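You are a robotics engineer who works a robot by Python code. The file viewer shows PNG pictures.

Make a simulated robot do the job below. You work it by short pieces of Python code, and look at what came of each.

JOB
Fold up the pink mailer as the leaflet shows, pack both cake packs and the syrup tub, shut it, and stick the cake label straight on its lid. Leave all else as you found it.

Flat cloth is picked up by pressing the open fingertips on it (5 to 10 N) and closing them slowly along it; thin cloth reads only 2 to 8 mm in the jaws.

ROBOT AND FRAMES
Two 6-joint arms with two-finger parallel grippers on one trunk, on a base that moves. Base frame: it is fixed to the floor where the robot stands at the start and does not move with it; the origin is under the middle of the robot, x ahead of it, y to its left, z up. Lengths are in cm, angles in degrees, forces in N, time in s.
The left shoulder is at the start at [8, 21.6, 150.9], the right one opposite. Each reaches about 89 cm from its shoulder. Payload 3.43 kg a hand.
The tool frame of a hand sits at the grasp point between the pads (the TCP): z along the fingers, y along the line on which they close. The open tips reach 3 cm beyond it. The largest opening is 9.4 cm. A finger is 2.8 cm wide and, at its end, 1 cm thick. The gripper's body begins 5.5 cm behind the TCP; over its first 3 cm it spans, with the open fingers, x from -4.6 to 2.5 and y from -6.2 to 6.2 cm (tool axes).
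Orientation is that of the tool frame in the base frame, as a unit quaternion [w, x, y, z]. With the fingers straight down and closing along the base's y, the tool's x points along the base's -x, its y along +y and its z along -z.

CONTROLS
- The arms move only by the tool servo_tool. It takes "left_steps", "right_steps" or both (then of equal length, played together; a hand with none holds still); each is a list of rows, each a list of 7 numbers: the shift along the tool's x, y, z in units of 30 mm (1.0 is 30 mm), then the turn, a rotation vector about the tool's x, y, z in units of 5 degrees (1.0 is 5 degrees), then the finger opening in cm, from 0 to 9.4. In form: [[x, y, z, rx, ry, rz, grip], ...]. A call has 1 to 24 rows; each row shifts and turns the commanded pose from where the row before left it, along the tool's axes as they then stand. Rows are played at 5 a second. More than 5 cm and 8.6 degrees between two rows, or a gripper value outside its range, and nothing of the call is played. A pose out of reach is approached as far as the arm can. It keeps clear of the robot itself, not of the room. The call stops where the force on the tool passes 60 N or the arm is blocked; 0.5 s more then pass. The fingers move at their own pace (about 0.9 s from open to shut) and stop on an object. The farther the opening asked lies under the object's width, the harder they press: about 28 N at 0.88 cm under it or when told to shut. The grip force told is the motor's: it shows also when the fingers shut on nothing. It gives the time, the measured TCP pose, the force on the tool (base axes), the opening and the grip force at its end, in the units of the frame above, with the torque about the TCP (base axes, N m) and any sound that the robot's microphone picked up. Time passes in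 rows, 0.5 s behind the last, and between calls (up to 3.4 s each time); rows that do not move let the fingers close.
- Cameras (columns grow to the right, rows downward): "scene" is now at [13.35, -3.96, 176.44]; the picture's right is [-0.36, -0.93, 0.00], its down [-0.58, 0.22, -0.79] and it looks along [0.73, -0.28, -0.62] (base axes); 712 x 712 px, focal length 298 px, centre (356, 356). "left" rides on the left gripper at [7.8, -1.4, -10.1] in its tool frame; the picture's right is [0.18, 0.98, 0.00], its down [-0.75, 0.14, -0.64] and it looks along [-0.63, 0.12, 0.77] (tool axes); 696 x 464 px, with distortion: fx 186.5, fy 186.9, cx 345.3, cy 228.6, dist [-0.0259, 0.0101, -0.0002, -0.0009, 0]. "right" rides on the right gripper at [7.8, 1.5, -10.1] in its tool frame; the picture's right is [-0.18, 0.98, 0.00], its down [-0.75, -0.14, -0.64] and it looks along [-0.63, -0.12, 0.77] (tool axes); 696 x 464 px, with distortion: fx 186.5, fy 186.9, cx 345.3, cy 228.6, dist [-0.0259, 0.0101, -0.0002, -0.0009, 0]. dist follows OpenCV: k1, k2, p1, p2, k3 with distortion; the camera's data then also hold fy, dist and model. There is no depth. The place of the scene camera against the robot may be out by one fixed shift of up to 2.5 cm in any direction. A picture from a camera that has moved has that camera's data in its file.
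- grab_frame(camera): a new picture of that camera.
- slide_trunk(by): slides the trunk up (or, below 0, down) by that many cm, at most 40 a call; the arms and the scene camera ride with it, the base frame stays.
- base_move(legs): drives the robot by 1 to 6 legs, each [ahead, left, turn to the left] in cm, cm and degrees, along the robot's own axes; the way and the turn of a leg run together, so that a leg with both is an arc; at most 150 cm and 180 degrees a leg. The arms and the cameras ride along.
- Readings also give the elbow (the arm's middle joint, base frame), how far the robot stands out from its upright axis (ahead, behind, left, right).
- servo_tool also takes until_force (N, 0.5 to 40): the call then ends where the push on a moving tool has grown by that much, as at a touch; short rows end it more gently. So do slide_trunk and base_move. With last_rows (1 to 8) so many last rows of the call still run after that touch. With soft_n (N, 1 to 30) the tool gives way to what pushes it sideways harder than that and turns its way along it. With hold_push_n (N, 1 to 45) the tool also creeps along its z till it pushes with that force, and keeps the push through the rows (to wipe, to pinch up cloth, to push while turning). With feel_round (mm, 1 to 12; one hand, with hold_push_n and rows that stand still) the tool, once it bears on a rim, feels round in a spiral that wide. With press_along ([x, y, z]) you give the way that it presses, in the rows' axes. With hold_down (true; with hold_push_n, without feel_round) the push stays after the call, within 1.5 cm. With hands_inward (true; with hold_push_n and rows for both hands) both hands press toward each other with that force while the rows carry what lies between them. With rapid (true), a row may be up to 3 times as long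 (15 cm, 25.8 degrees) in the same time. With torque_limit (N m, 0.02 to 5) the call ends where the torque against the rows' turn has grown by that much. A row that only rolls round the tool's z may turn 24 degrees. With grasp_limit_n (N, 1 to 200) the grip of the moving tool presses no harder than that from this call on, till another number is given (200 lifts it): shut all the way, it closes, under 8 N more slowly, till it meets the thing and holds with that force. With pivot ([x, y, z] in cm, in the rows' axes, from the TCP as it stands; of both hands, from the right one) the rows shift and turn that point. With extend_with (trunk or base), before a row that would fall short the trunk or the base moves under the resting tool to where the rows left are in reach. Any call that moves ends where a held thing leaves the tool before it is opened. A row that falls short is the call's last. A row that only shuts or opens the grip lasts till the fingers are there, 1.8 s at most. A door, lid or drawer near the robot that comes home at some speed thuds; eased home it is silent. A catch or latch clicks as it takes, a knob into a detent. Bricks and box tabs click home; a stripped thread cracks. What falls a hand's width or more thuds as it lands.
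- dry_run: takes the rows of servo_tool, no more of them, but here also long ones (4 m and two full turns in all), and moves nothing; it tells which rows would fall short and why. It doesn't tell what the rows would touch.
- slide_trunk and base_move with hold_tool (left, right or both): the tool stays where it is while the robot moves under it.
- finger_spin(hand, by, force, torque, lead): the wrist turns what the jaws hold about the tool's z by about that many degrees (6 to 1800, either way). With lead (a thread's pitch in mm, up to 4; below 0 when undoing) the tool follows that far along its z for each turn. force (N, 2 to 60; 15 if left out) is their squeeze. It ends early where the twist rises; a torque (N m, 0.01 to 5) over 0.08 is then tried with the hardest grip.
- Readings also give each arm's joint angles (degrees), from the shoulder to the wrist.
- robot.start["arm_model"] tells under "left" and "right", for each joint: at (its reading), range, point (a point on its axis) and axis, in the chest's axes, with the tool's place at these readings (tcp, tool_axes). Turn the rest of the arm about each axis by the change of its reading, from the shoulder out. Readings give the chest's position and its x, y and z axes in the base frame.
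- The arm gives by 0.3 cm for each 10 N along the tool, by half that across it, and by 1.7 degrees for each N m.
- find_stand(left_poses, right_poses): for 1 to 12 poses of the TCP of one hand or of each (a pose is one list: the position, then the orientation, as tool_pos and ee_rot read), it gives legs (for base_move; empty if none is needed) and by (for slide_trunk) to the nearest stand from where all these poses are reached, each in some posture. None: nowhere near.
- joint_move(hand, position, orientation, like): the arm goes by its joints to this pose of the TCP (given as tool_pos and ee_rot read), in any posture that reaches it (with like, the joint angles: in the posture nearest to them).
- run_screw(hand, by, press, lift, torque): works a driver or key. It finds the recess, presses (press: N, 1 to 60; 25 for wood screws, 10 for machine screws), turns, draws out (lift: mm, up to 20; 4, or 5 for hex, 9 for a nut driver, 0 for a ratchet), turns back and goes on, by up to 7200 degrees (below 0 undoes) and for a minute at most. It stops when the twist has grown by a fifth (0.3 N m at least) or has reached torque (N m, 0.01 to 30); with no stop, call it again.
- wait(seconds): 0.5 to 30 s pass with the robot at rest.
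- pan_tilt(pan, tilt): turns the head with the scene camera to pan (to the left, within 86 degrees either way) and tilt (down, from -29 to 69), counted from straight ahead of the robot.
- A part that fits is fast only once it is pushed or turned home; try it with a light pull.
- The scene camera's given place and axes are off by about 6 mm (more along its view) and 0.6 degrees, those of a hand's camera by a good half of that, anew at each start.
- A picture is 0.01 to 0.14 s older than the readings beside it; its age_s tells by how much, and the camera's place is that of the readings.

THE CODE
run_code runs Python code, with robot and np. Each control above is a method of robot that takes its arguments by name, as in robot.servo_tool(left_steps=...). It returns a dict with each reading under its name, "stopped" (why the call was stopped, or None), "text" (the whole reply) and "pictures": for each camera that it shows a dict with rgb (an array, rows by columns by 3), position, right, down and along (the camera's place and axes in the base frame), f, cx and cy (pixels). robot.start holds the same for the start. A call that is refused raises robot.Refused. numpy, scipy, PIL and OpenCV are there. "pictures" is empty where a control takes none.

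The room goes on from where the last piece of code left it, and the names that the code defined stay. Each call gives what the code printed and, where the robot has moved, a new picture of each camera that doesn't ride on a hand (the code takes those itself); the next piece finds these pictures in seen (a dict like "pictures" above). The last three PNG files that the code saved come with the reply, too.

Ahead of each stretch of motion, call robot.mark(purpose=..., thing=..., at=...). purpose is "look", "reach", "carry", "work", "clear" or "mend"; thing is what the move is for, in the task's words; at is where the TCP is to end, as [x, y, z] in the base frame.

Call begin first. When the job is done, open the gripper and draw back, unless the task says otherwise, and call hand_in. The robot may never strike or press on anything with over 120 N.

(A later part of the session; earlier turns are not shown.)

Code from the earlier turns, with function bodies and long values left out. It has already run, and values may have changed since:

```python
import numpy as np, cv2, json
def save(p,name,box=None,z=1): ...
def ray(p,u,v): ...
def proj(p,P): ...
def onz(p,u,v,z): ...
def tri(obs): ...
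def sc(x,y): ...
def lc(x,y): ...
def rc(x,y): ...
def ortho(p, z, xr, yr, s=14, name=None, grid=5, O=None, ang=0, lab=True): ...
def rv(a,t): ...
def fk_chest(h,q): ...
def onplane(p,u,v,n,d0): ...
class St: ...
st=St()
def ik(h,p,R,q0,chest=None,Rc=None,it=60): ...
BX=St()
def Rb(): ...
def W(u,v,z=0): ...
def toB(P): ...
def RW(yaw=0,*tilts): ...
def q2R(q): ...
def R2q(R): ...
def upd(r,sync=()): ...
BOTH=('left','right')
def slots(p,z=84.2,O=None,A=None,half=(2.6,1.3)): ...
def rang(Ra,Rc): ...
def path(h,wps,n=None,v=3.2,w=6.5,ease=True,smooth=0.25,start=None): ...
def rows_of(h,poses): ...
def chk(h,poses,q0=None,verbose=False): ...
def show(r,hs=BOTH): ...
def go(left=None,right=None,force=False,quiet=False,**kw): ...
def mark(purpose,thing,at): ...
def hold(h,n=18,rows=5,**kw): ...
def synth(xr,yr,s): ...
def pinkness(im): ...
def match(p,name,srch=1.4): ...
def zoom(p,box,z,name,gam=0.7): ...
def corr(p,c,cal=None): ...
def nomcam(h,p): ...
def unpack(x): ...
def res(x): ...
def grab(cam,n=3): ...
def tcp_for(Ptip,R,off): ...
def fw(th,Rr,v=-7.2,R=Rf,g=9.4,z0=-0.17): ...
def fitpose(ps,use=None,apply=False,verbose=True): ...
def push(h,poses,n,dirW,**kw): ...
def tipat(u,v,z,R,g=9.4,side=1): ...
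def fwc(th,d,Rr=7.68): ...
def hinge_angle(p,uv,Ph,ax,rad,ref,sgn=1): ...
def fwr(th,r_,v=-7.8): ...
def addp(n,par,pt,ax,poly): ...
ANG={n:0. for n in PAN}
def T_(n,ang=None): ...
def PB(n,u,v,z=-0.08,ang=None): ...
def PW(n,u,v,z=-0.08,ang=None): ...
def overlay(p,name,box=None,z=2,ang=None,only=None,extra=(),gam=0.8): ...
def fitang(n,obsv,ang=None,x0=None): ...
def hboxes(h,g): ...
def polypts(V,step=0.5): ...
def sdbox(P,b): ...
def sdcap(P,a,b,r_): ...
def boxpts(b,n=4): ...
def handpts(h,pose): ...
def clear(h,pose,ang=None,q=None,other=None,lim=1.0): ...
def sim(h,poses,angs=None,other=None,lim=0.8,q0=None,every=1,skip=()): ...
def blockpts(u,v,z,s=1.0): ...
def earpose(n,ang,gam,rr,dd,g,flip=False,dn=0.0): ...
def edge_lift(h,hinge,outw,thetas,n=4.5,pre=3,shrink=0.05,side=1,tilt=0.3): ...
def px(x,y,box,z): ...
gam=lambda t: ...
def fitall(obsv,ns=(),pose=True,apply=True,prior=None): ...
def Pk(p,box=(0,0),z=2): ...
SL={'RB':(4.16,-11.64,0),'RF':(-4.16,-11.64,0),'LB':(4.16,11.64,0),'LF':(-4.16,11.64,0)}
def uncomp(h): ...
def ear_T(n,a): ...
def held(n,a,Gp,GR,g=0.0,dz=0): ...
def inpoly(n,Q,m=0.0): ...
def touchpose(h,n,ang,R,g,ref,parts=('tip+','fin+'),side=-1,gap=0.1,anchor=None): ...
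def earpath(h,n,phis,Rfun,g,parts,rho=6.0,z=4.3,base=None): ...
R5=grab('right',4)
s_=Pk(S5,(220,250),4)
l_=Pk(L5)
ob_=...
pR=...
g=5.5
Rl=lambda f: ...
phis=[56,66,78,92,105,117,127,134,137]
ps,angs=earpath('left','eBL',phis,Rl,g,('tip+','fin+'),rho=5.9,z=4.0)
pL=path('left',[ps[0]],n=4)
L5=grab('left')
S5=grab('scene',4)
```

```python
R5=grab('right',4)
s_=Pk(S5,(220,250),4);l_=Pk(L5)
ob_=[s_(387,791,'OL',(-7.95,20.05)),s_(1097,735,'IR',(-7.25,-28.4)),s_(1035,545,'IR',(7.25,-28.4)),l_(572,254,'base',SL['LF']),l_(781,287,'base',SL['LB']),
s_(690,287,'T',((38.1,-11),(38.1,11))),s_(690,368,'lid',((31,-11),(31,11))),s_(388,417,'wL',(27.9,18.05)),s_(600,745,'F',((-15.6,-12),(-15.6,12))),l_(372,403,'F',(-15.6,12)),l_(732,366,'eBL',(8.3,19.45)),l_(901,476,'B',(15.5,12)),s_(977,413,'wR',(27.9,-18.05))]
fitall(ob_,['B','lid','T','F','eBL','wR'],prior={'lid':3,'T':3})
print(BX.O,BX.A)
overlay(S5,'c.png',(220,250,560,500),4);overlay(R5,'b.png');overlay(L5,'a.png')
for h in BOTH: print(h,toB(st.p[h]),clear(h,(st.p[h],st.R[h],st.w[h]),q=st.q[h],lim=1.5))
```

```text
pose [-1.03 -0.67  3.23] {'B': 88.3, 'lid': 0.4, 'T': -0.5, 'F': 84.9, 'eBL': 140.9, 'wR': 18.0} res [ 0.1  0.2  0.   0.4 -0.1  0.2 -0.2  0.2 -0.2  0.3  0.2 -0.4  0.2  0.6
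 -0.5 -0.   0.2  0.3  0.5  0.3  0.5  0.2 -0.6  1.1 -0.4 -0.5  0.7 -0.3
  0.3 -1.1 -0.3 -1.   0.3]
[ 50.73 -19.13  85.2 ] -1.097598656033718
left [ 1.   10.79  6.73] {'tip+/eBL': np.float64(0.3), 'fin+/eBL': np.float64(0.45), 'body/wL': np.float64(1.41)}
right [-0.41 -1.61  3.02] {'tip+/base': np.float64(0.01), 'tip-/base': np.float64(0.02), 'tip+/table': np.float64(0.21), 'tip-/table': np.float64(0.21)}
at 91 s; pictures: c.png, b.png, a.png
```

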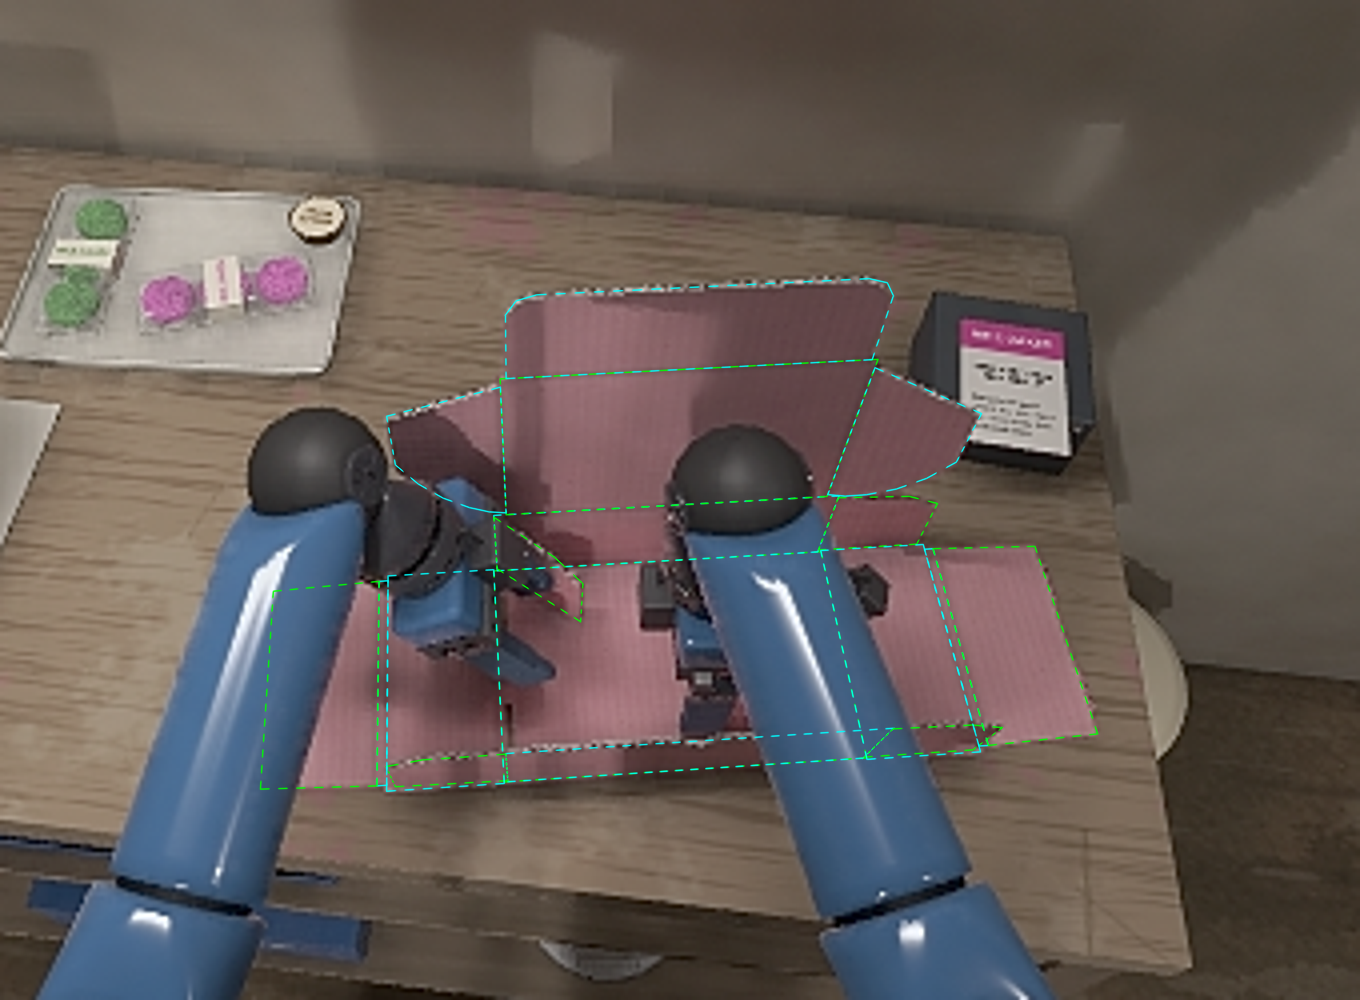

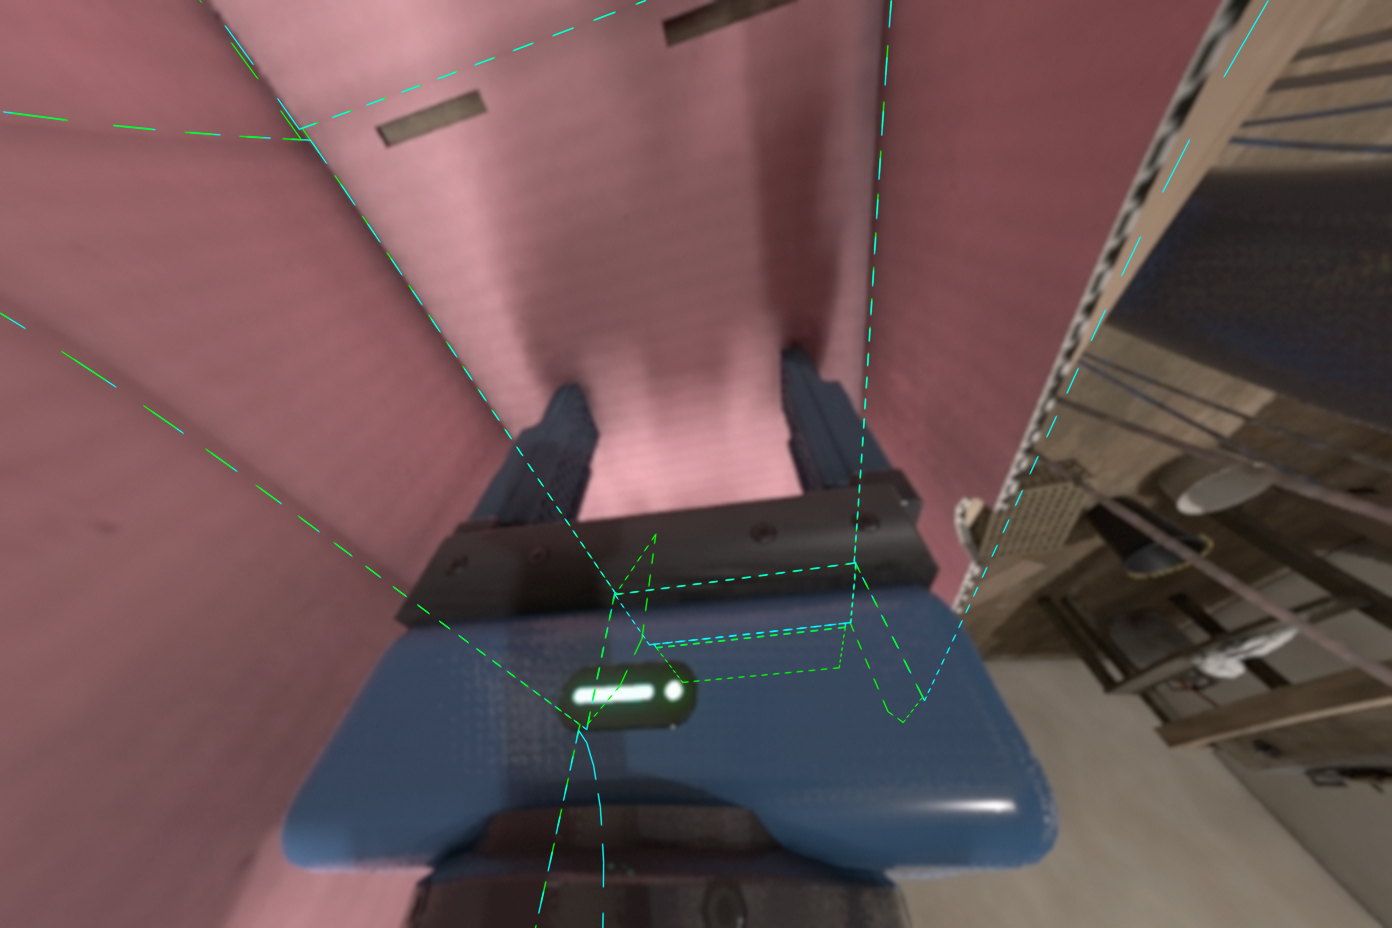

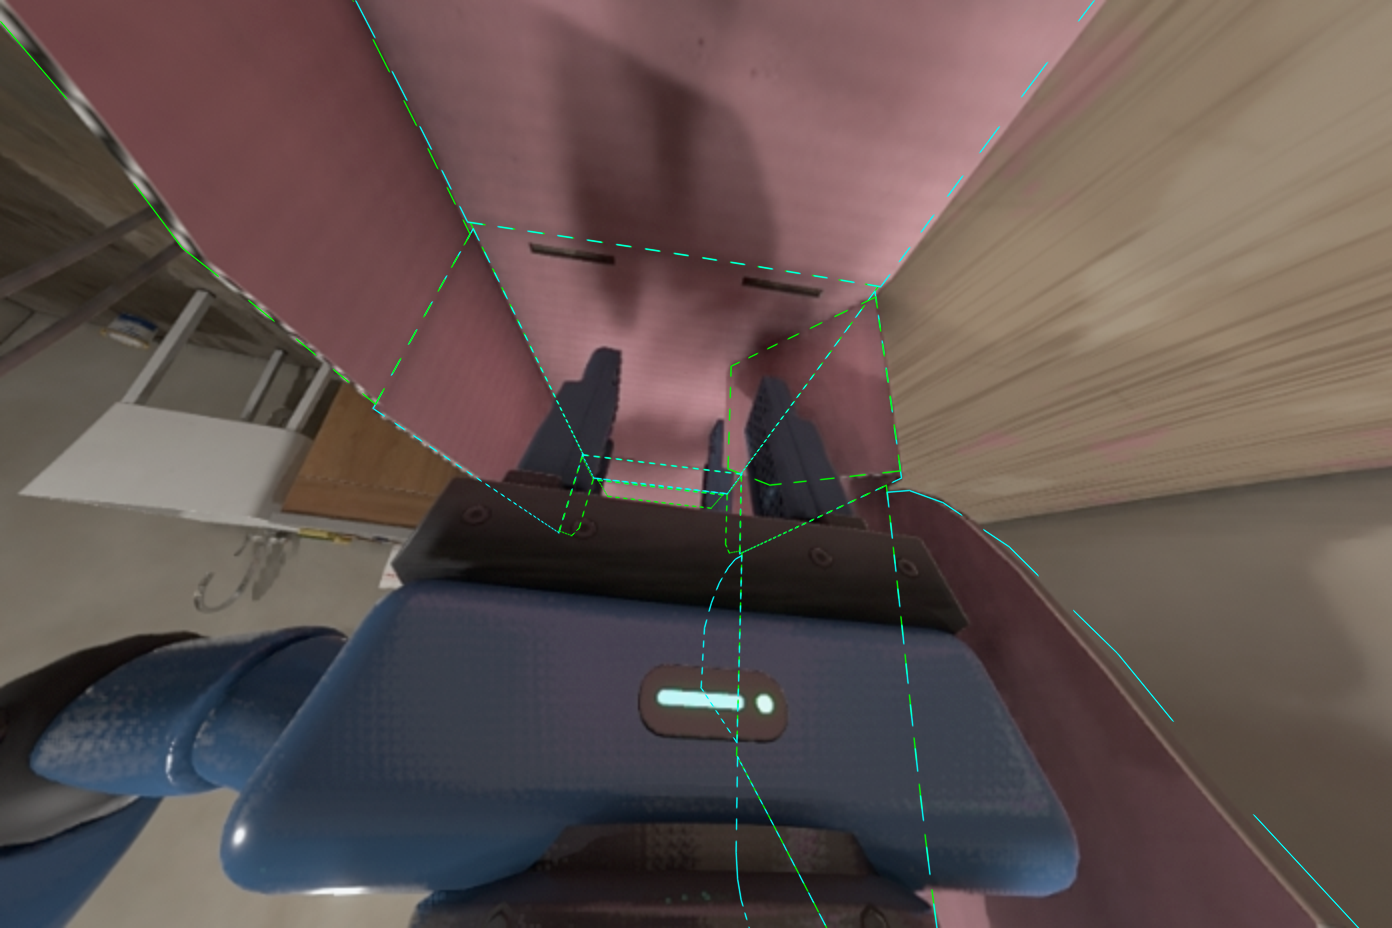

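```python
ANG['F']=86
upd(st.r,('left',))
ALL=('tip+','fin+','tip-','fin-')
Rl=lambda f: RW(-90,('u',-30))
rel,_=earpath('left','eBL',[120,95],Rl,5.4,('tip+','fin+'),rho=6.1,z=4.2)
phis=[0,8,20,34,48,62,76,90,104,117,127,134,137]
ps,angs=earpath('left','eFL',phis,Rl,0.5,ALL,rho=5.7,z=4.0,base={'eBL':93})
R_=Rl(0)
pa=path('left',rel+[(W(-2,19.5,7.3),R_,1.5),(W(-6,23.3,8.2),R_,0.5),(W(-10.3,22.6,8),R_,0.5),(ps[0][0]-0.5*U_ if False else ps[0][0]-0.5*Rb()[:,0],R_,0.5)],v=2.6)
RH=(st.p['right'],st.R['right'],8.0)
q=sim('left',pa,{'eBL':93},other=RH);q=sim('left',ps,angs,other=RH,q0=q,every=2);
```

```text
0 [ 0.4 11.   6.8] q [ -8   1 101  29 -93 -72] dq1  {'tip+/eBL': -0.07, 'fin+/eBL': -0.81}
1 [-1.  12.1  6.9] q [ -7  -2 105  29 -93 -70] dq3  {'tip+/eBL': -0.29, 'fin+/eBL': -0.46}
2 [-1.4 14.6  6.9] q [ -3  -4 107  29 -95 -73] dq4  {'tip+/eBL': 0.26}
3 [-1.7 17.3  7.1] q [  2  -5 108  30 -98 -77] dq4  {}
4 [-2.4 19.7  7.4] q [   6   -6  110   30 -100  -80] dq4  {}
5 [-4.2 21.6  7.8] q [   9   -9  113   31 -102  -83] dq3  {}
6 [-6.2 23.1  8.1] q [  12  -12  117   31 -104  -85] dq3  {}
7 [-8.8 22.8  8.1] q [  12  -17  120   31 -103  -86] dq4  {'tip+/eFL': 0.64}
8 [-10.4  21.6   7.5] q [   9  -19  121   31 -100  -84] dq2  {}
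9 [-10.6  19.8   6.7] q [  5 -20 120  30 -97 -81] dq4  {'fin+/eFL': 0.74}
10 [-10.7  19.2   6.4] q [  3 -20 119  30 -96 -80] dq1  {'fin+/eFL': 0.57}
0 [-10.2  19.2   6.4] q [  4 -19 119  30 -96 -80] dq0  {'tip+/eFL': 0.55, 'fin+/eFL': 0.0}
2 [-7.8 19.4  6.5] q [  5 -15 116  30 -97 -80] dq1  {'tip+/eFL': 0.12, 'fin+/eFL': 0.22}
4 [-5.1 18.7  6.7] q [  3 -11 113  30 -98 -79] dq2  {'tip+/eFL': 0.2}
6 [-3.  16.4  6.9] q [  0  -7 109  30 -96 -76] dq2  {'tip+/eFL': 0.15, 'tip-/eFL': 0.44}
8 [-2.2 13.6  6.9] q [ -5  -5 107  29 -94 -72] dq1  {'tip+/eFL': 0.39, 'tip-/eFL': 0.02}
10 [-2.5 11.5  6.9] q [ -9  -4 107  28 -92 -68] dq1  {'tip-/eFL': 0.05}
12 [-3.  10.5  6.9] q [-11  -5 107  28 -91 -67] dq0  {'tip-/eFL': 0.13, 'fin-/eFL': 0.67}
at 91 s; pictures: none, as the robot has not moved
```

```python
pa=path('left',rel+[(W(-2,19.5,7.3),R_,1.5),(W(-5.5,23.4,8.4),R_,0.5),(W(-10.5,23.2,8.4),R_,0.5),(ps[0][0]-0.5*Rb()[:,0],R_,0.5)],v=2.6)
mark('reach','pink mailer: front left ear',pa[-1][0])
r=go(left=pa)
L5=grab('left');S5=grab('scene',4);ANG.update(eBL=93)
overlay(L5,'a.png');overlay(S5,'c.png',(220,250,560,500),4)
```

```text
t 93.9 stopped: None
  left B [-10.35  19.5    6.18] err [ 0.3   0.3  -0.19] dR 0.3 F [-0.22  1.    0.2 ] M [ 0.01 -0.03  0.02] w 0.55 gf 0.2 q [  4. -19.   0. 119.  30. -96. -81.]
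  right B [-0.4  -1.61  3.02] err [0.01 0.   0.  ] dR 0.0 F [-3.2   0.04 16.5 ] M [0.1  0.2  0.03] w 8.01 gf 0.1 q [-22.   9.   0.  90.  -0. -99. -74.]
  > left joints allow a turn about the tool's z of: [90.0, -250.0]
  > stops so far: 1, the hardest at 110 N
at 94 s; pictures: scene, a.png, c.png
```

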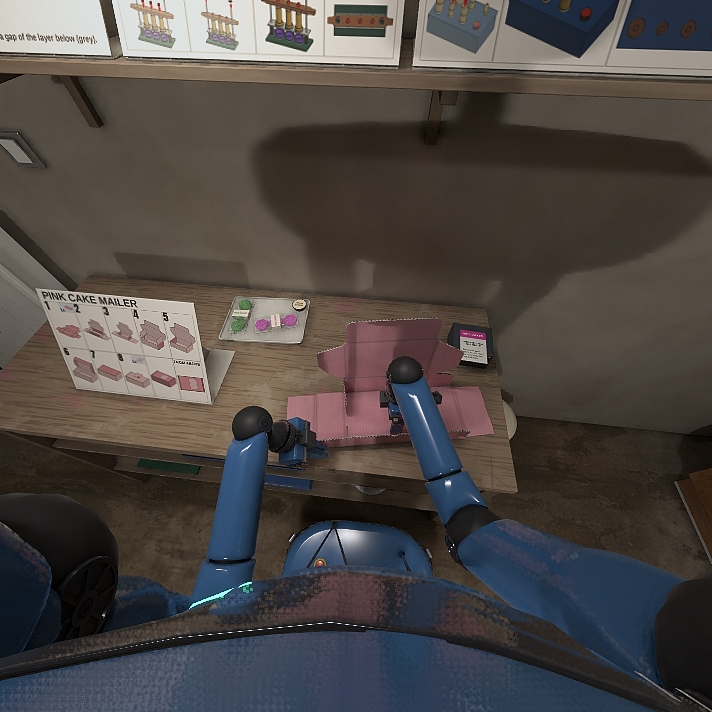

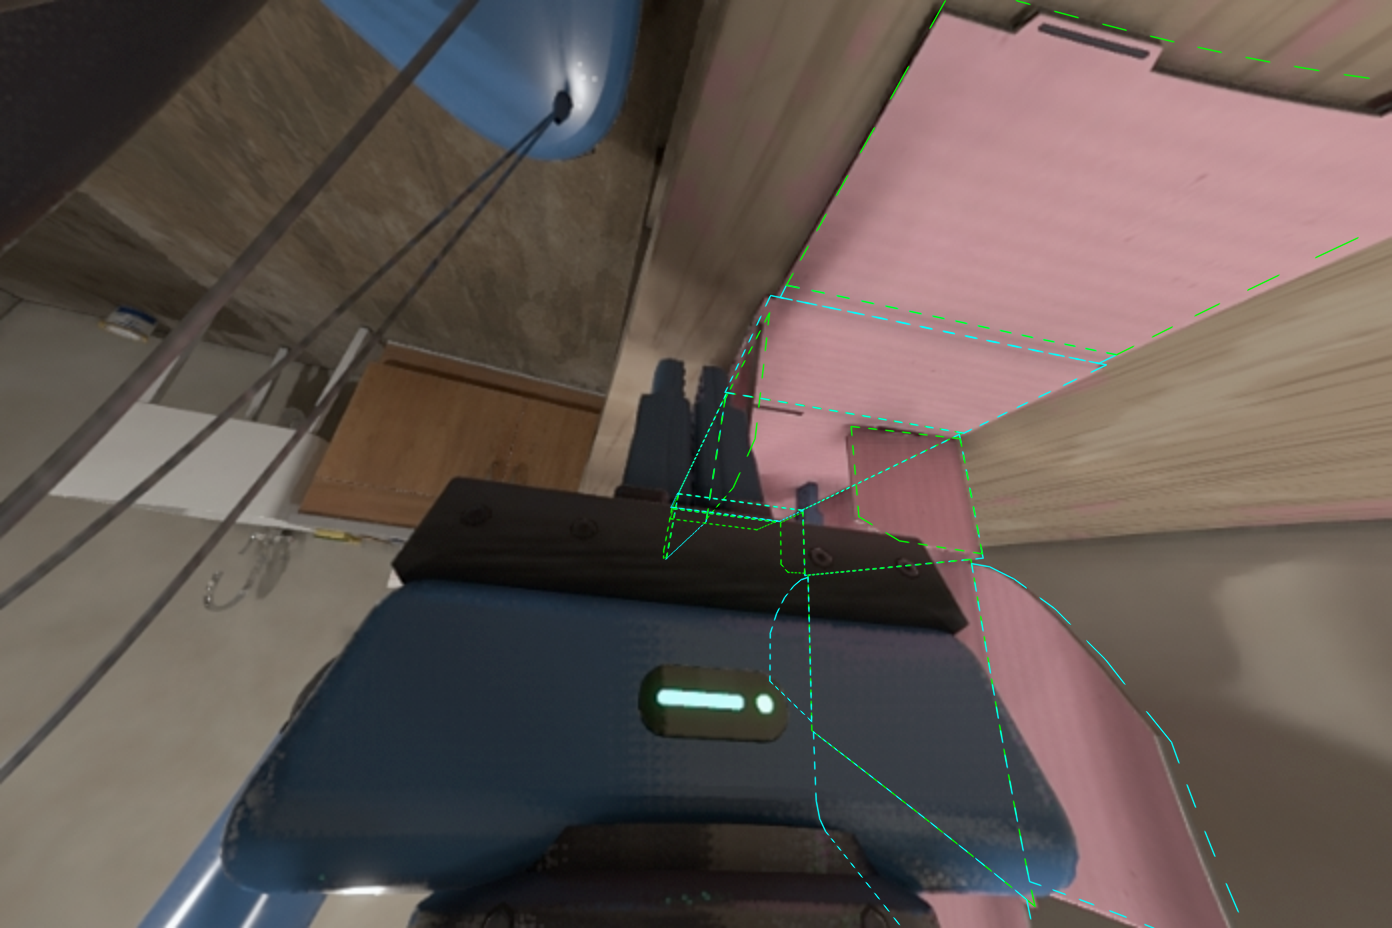

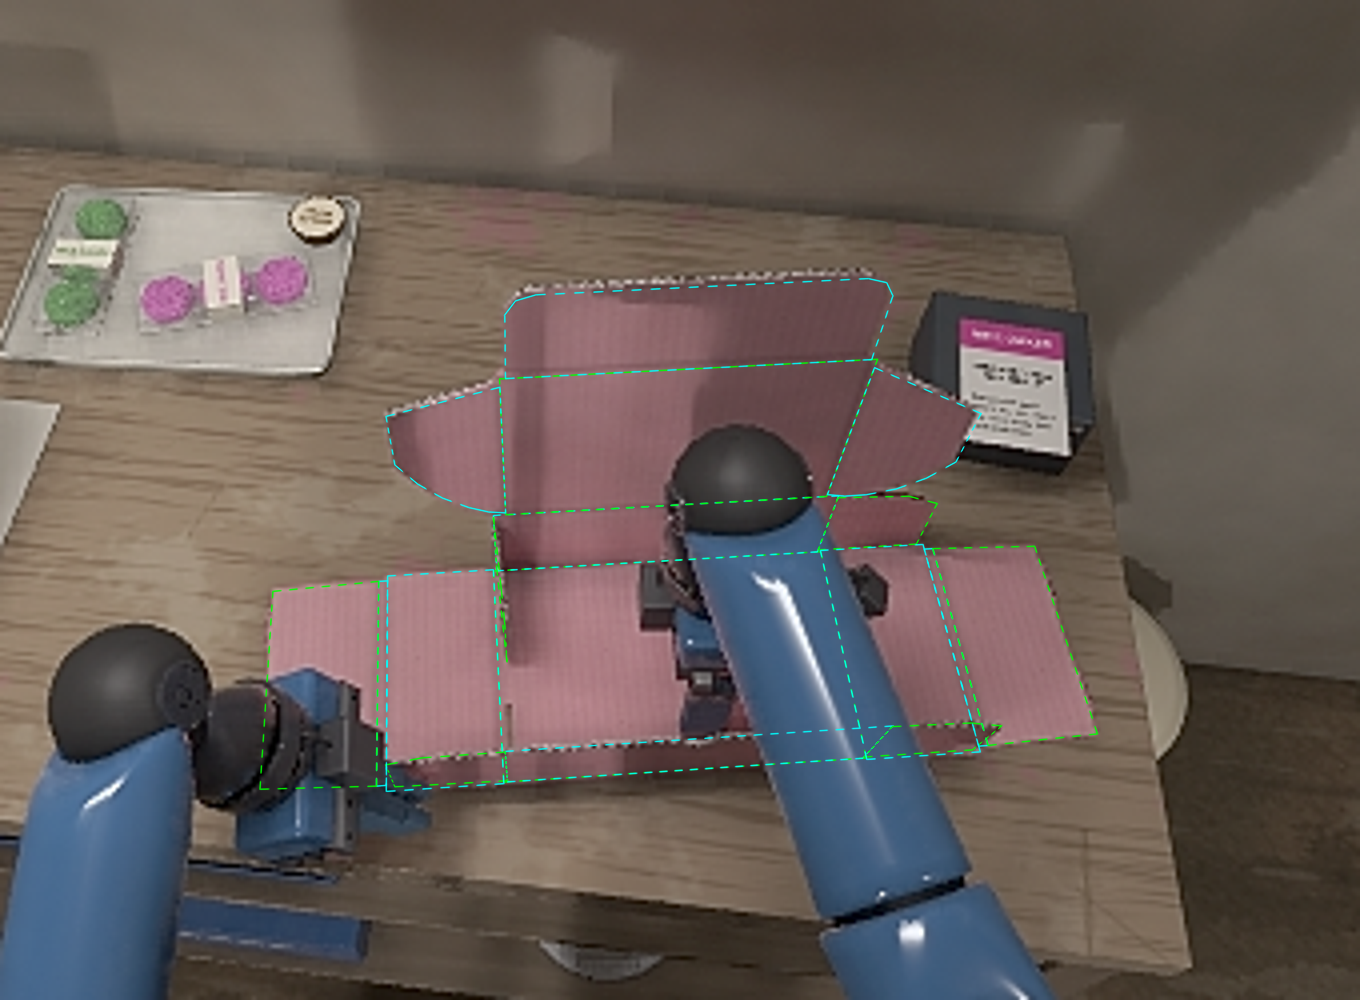

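```python
upd(st.r,('left',)); ANG['eBL']=94
mark('work','pink mailer: fold the front left ear in',ps[-1][0])
r=go(left=ps,until_force=8)
L5=grab('left');S5=grab('scene',4);ANG.update(eFL=137)
overlay(L5,'a.png');overlay(S5,'c.png',(220,250,560,500),4)
```

```text
t 96.8 stopped: stopped in row 5 (left hand): the force on the tool changed by as much as was asked; the commanded pose now lies on the row's line, as far along as the tool got
  left B [-5.84 18.91  6.85] err [0. 0. 0.] dR 0.0 F [-0.14  1.9   0.3 ] M [ 0.   -0.03  0.01] w 0.56 gf 0.0 q [  3. -11.   0. 114.  30. -99. -78.]
  right B [-0.24 -1.57  3.05] err [0.17 0.04 0.03] dR 0.2 F [ 3.45 -2.73 15.4 ] M [ 0.09  0.25 -0.08] w 7.91 gf 0.1 q [-22.   9.   0.  90.  -0. -99. -74.]
  > left joints allow a turn about the tool's z of: [90.0, -250.0]
  > stops so far: 1, the hardest at 110 N
  > stopped in row 5 (left hand): the force on the tool changed by as much as was asked; the commanded pose now lies on the row's line, as far along as the tool got
at 97 s; pictures: scene, a.png, c.png
```

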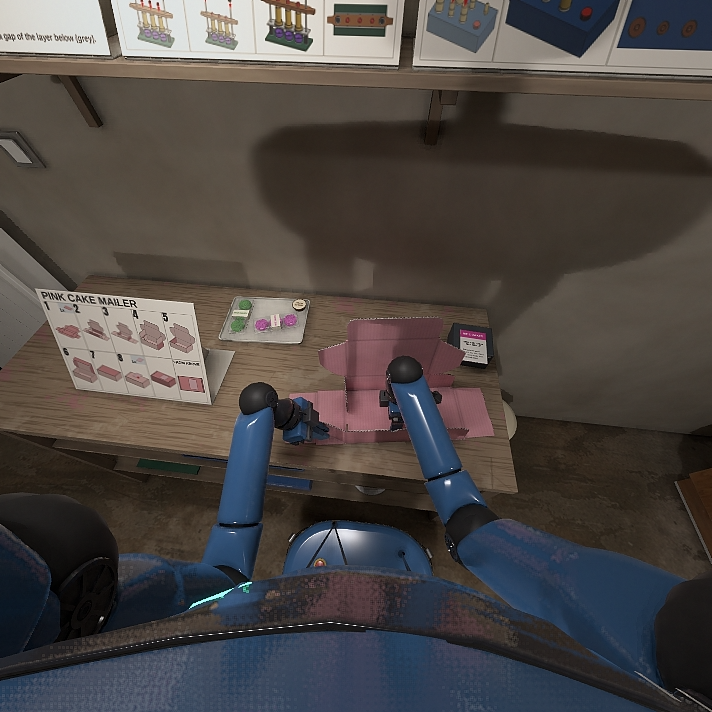

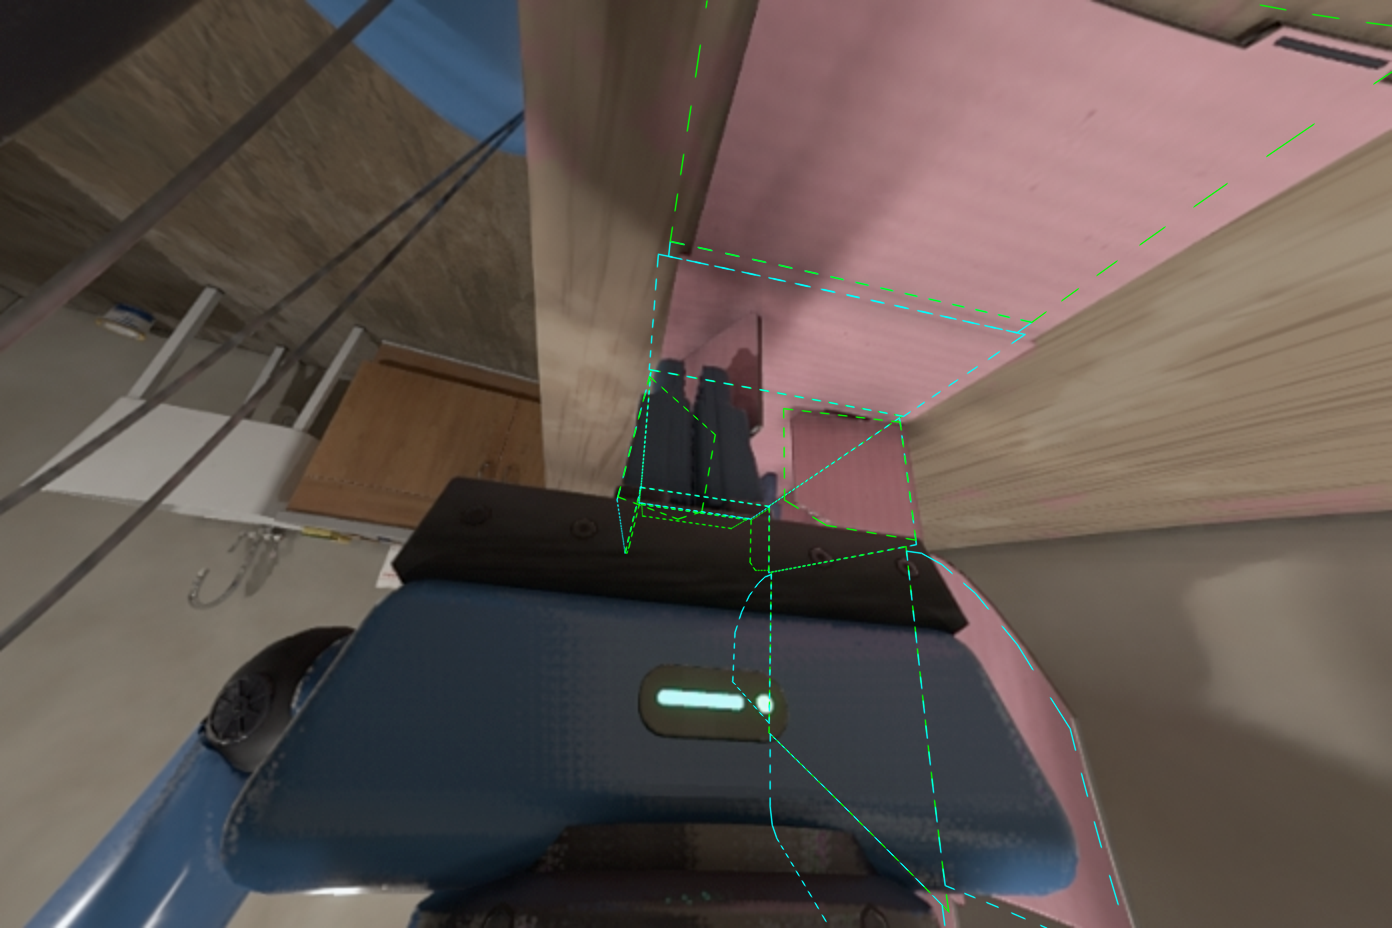

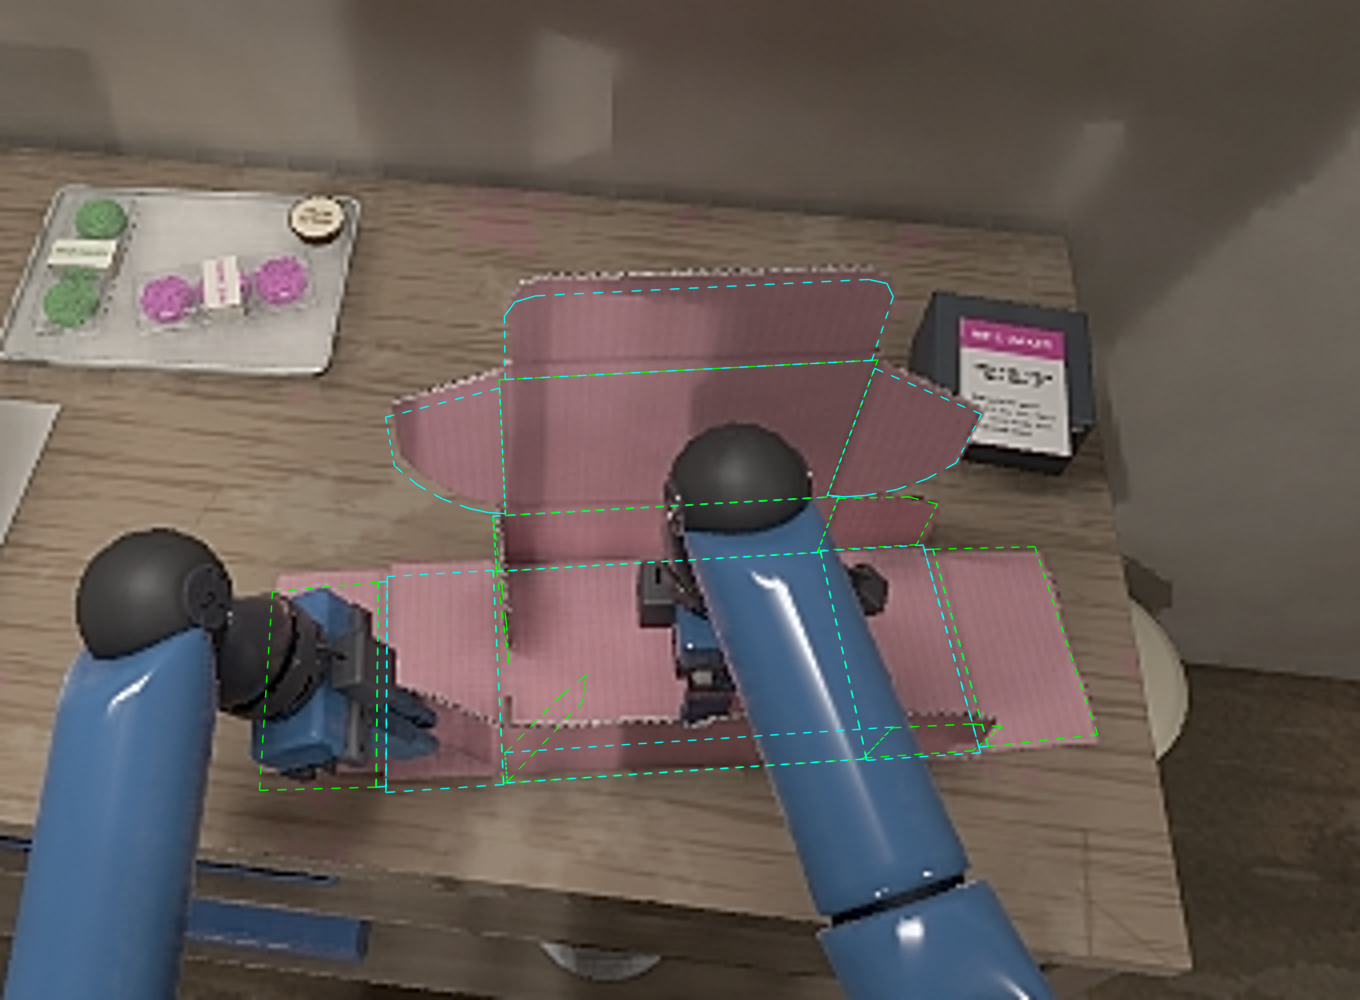

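```python
s_=Pk(S5,(220,250),4);l_=Pk(L5)
ob_=[s_(279,576,'IL',(7.25,28.4)),s_(391,564,'OL',(7.95,20.05)),s_(1097,740,'IR',(-7.25,-28.4)),s_(1038,551,'IR',(7.25,-28.4)),l_(1036,341,'OL',(7.95,20.05)),l_(678,258,'OL',(-7.95,20.05)),
s_(690,274,'T',((38.1,-11),(38.1,11))),s_(690,359,'lid',((31,-11),(31,11))),s_(393,403,'wL',(27.9,18.05)),s_(600,723,'F',((-15.6,-12),(-15.6,12))),l_(759,314,'eFL',(-8.3,19.45)),l_(760,428,'eFL',(-13.9,19.45)),l_(790,414,'eBL',(8.3,19.45))]
ANG.update(eFL=20,F=92)
fitall(ob_,['B','lid','T','F','eFL','eBL'],prior={'lid':2,'T':2})
print(BX.O,BX.A)
Rl=lambda f: RW(-90,('u',-np.interp(f,[20,90],[22,30])),('v',-np.interp(f,[20,90],[16,0])))
phis=[16,24,36,50,64,78,92,105,117,127,134,138]
def earpath(h,n,phis,Rfun,g,parts,rho=6.0,z=4.3,base=None):
    su=1 if n[1]=='B' else -1; sv=1 if n[2]=='L' else -1; angs=[{**(base or {}),n:f} for f in phis]
    return [touchpose(h,n,a,Rfun(a[n]),g,(su*(7.85+(z(a[n]) if callable(z) else z)),sv*(12+rho)),parts) for a in angs],angs
ps,angs=earpath('left','eFL',phis,Rl,0.5,ALL,rho=5.9,z=lambda f:np.interp(f,[30,100],[1.5,2.2]),base={'F':89})
Uv=Rb()[:,0]
pa=path('left',[(st.cp['left']-1.3*Uv,None,None),(ps[0][0]-0.7*Uv,ps[0][1],None)],v=2.0)
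RH=(st.p['right'],st.R['right'],8.0)
q=sim('left',pa,{'F':88},other=RH);q=sim('left',ps,angs,other=RH,q0=q,every=2);
```

```text
pose [ 0.33 -0.14 -1.41] {'B': 88.1, 'lid': -0.7, 'T': -0.8, 'F': 92.8, 'eFL': 29.3, 'eBL': 95.0} res [-0.8  0.5 -0.3 -0.6 -0.1 -0.3  0.  -0.3  0.2 -0.  -0.5  0.2 -0.3 -0.6
  0.3  0.4  0.2 -0.2  0.2  0.2  0.3  0.5  0.2  0.1 -0.   0.4 -0.5  0.1
 -0.2  0.5  0.5  0.   0.3]
[ 51.06 -19.27  85.2 ] -2.512299069029204
0 [-7.2 18.9  6.8] q [  3 -12 115  30 -99 -79] dq0  {'tip+/eFL': 0.33, 'fin+/eFL': 0.55}
1 [-8.2 18.9  6.3] q [  2 -15 117  27 -95 -80] dq4  {}
2 [-8.6 19.1  5.3] q [  0 -19 118  24 -87 -82] dq8  {}
3 [-9.  19.2  4.4] q [ -3 -22 119  20 -79 -83] dq7  {}
4 [-9.1 19.2  4.1] q [ -4 -24 119  19 -76 -83] dq2  {'tip-/table': 0.79}
0 [-8.4 19.2  4.1] q [ -3 -22 118  19 -77 -83] dq1  {'tip+/eFL': 0.14, 'fin+/eFL': 0.48, 'tip-/OL': 0.76, 'tip-/table': 0.79}
2 [-6.4 19.   4.2] q [ -1 -17 115  22 -82 -84] dq3  {'tip+/eFL': 0.15, 'fin+/eFL': 0.63, 'tip-/OL': 0.77}
4 [-3.6 17.5  4.5] q [  0  -9 108  26 -89 -81] dq3  {'tip+/eFL': 0.09, 'tip-/eFL': 0.71}
6 [-1.9 14.6  4.7] q [ -3  -3 102  29 -92 -76] dq2  {'tip+/eFL': 0.11, 'tip-/eFL': 0.09}
8 [-1.9 12.4  4.8] q [ -7  -3 101  29 -91 -73] dq1  {'tip+/eFL': 0.76, 'tip-/eFL': 0.21, 'fin+/eBL': 0.62}
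10 [-2.4 10.7  4.8] q [-10  -3 102  29 -89 -71] dq1  {'tip-/eFL': 0.22, 'fin-/eFL': 0.74}
11 [-2.6 10.3  4.8] q [-10  -3 102  28 -89 -70] dq0  {'tip-/eFL': 0.27, 'fin-/eFL': 0.63}
at 97 s; pictures: none, as the robot has not moved
```

```python
ps,angs=earpath('left','eFL',phis,Rl,0.5,ALL,rho=5.7,z=lambda f:np.interp(f,[30,100],[1.5,2.2]),base={'F':89})
pa=path('left',[(st.cp['left']-1.3*Uv,None,None),(ps[0][0]-0.7*Uv,ps[0][1],None)],v=2.0)
mark('mend','pink mailer: front left ear, lower down',pa[-1][0])
r=go(left=pa,quiet=True)
mark('work','pink mailer: fold the front left ear in',ps[-1][0])
r=go(left=ps,until_force=8)
L5=grab('left');S5=grab('scene',4);ANG.update(eFL=138,F=88)
overlay(L5,'a.png');overlay(S5,'c.png',(220,250,560,500),4)
```

```text
t 104.5 stopped: None
  left B [-2.73 10.46  4.79] err [ 0.01 -0.   -0.02] dR 1.1 F [0.39 0.22 1.1 ] M [ 0.03  0.01 -0.02] w 0.57 gf 0.1 q [-10.  -3.   0. 102.  29. -88. -70.]
  right B [-0.55 -1.45  3.05] err [0.16 0.04 0.03] dR 0.3 F [ 3.05 -0.97 17.7 ] M [ 0.09  0.29 -0.08] w 7.92 gf 0.0 q [-22.   9.   0.  90.  -0. -99. -74.]
  > left joints allow a turn about the tool's z of: [100.0, -240.0]
  > stops so far: 1, the hardest at 110 N
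at 105 s; pictures: scene, a.png, c.png
```

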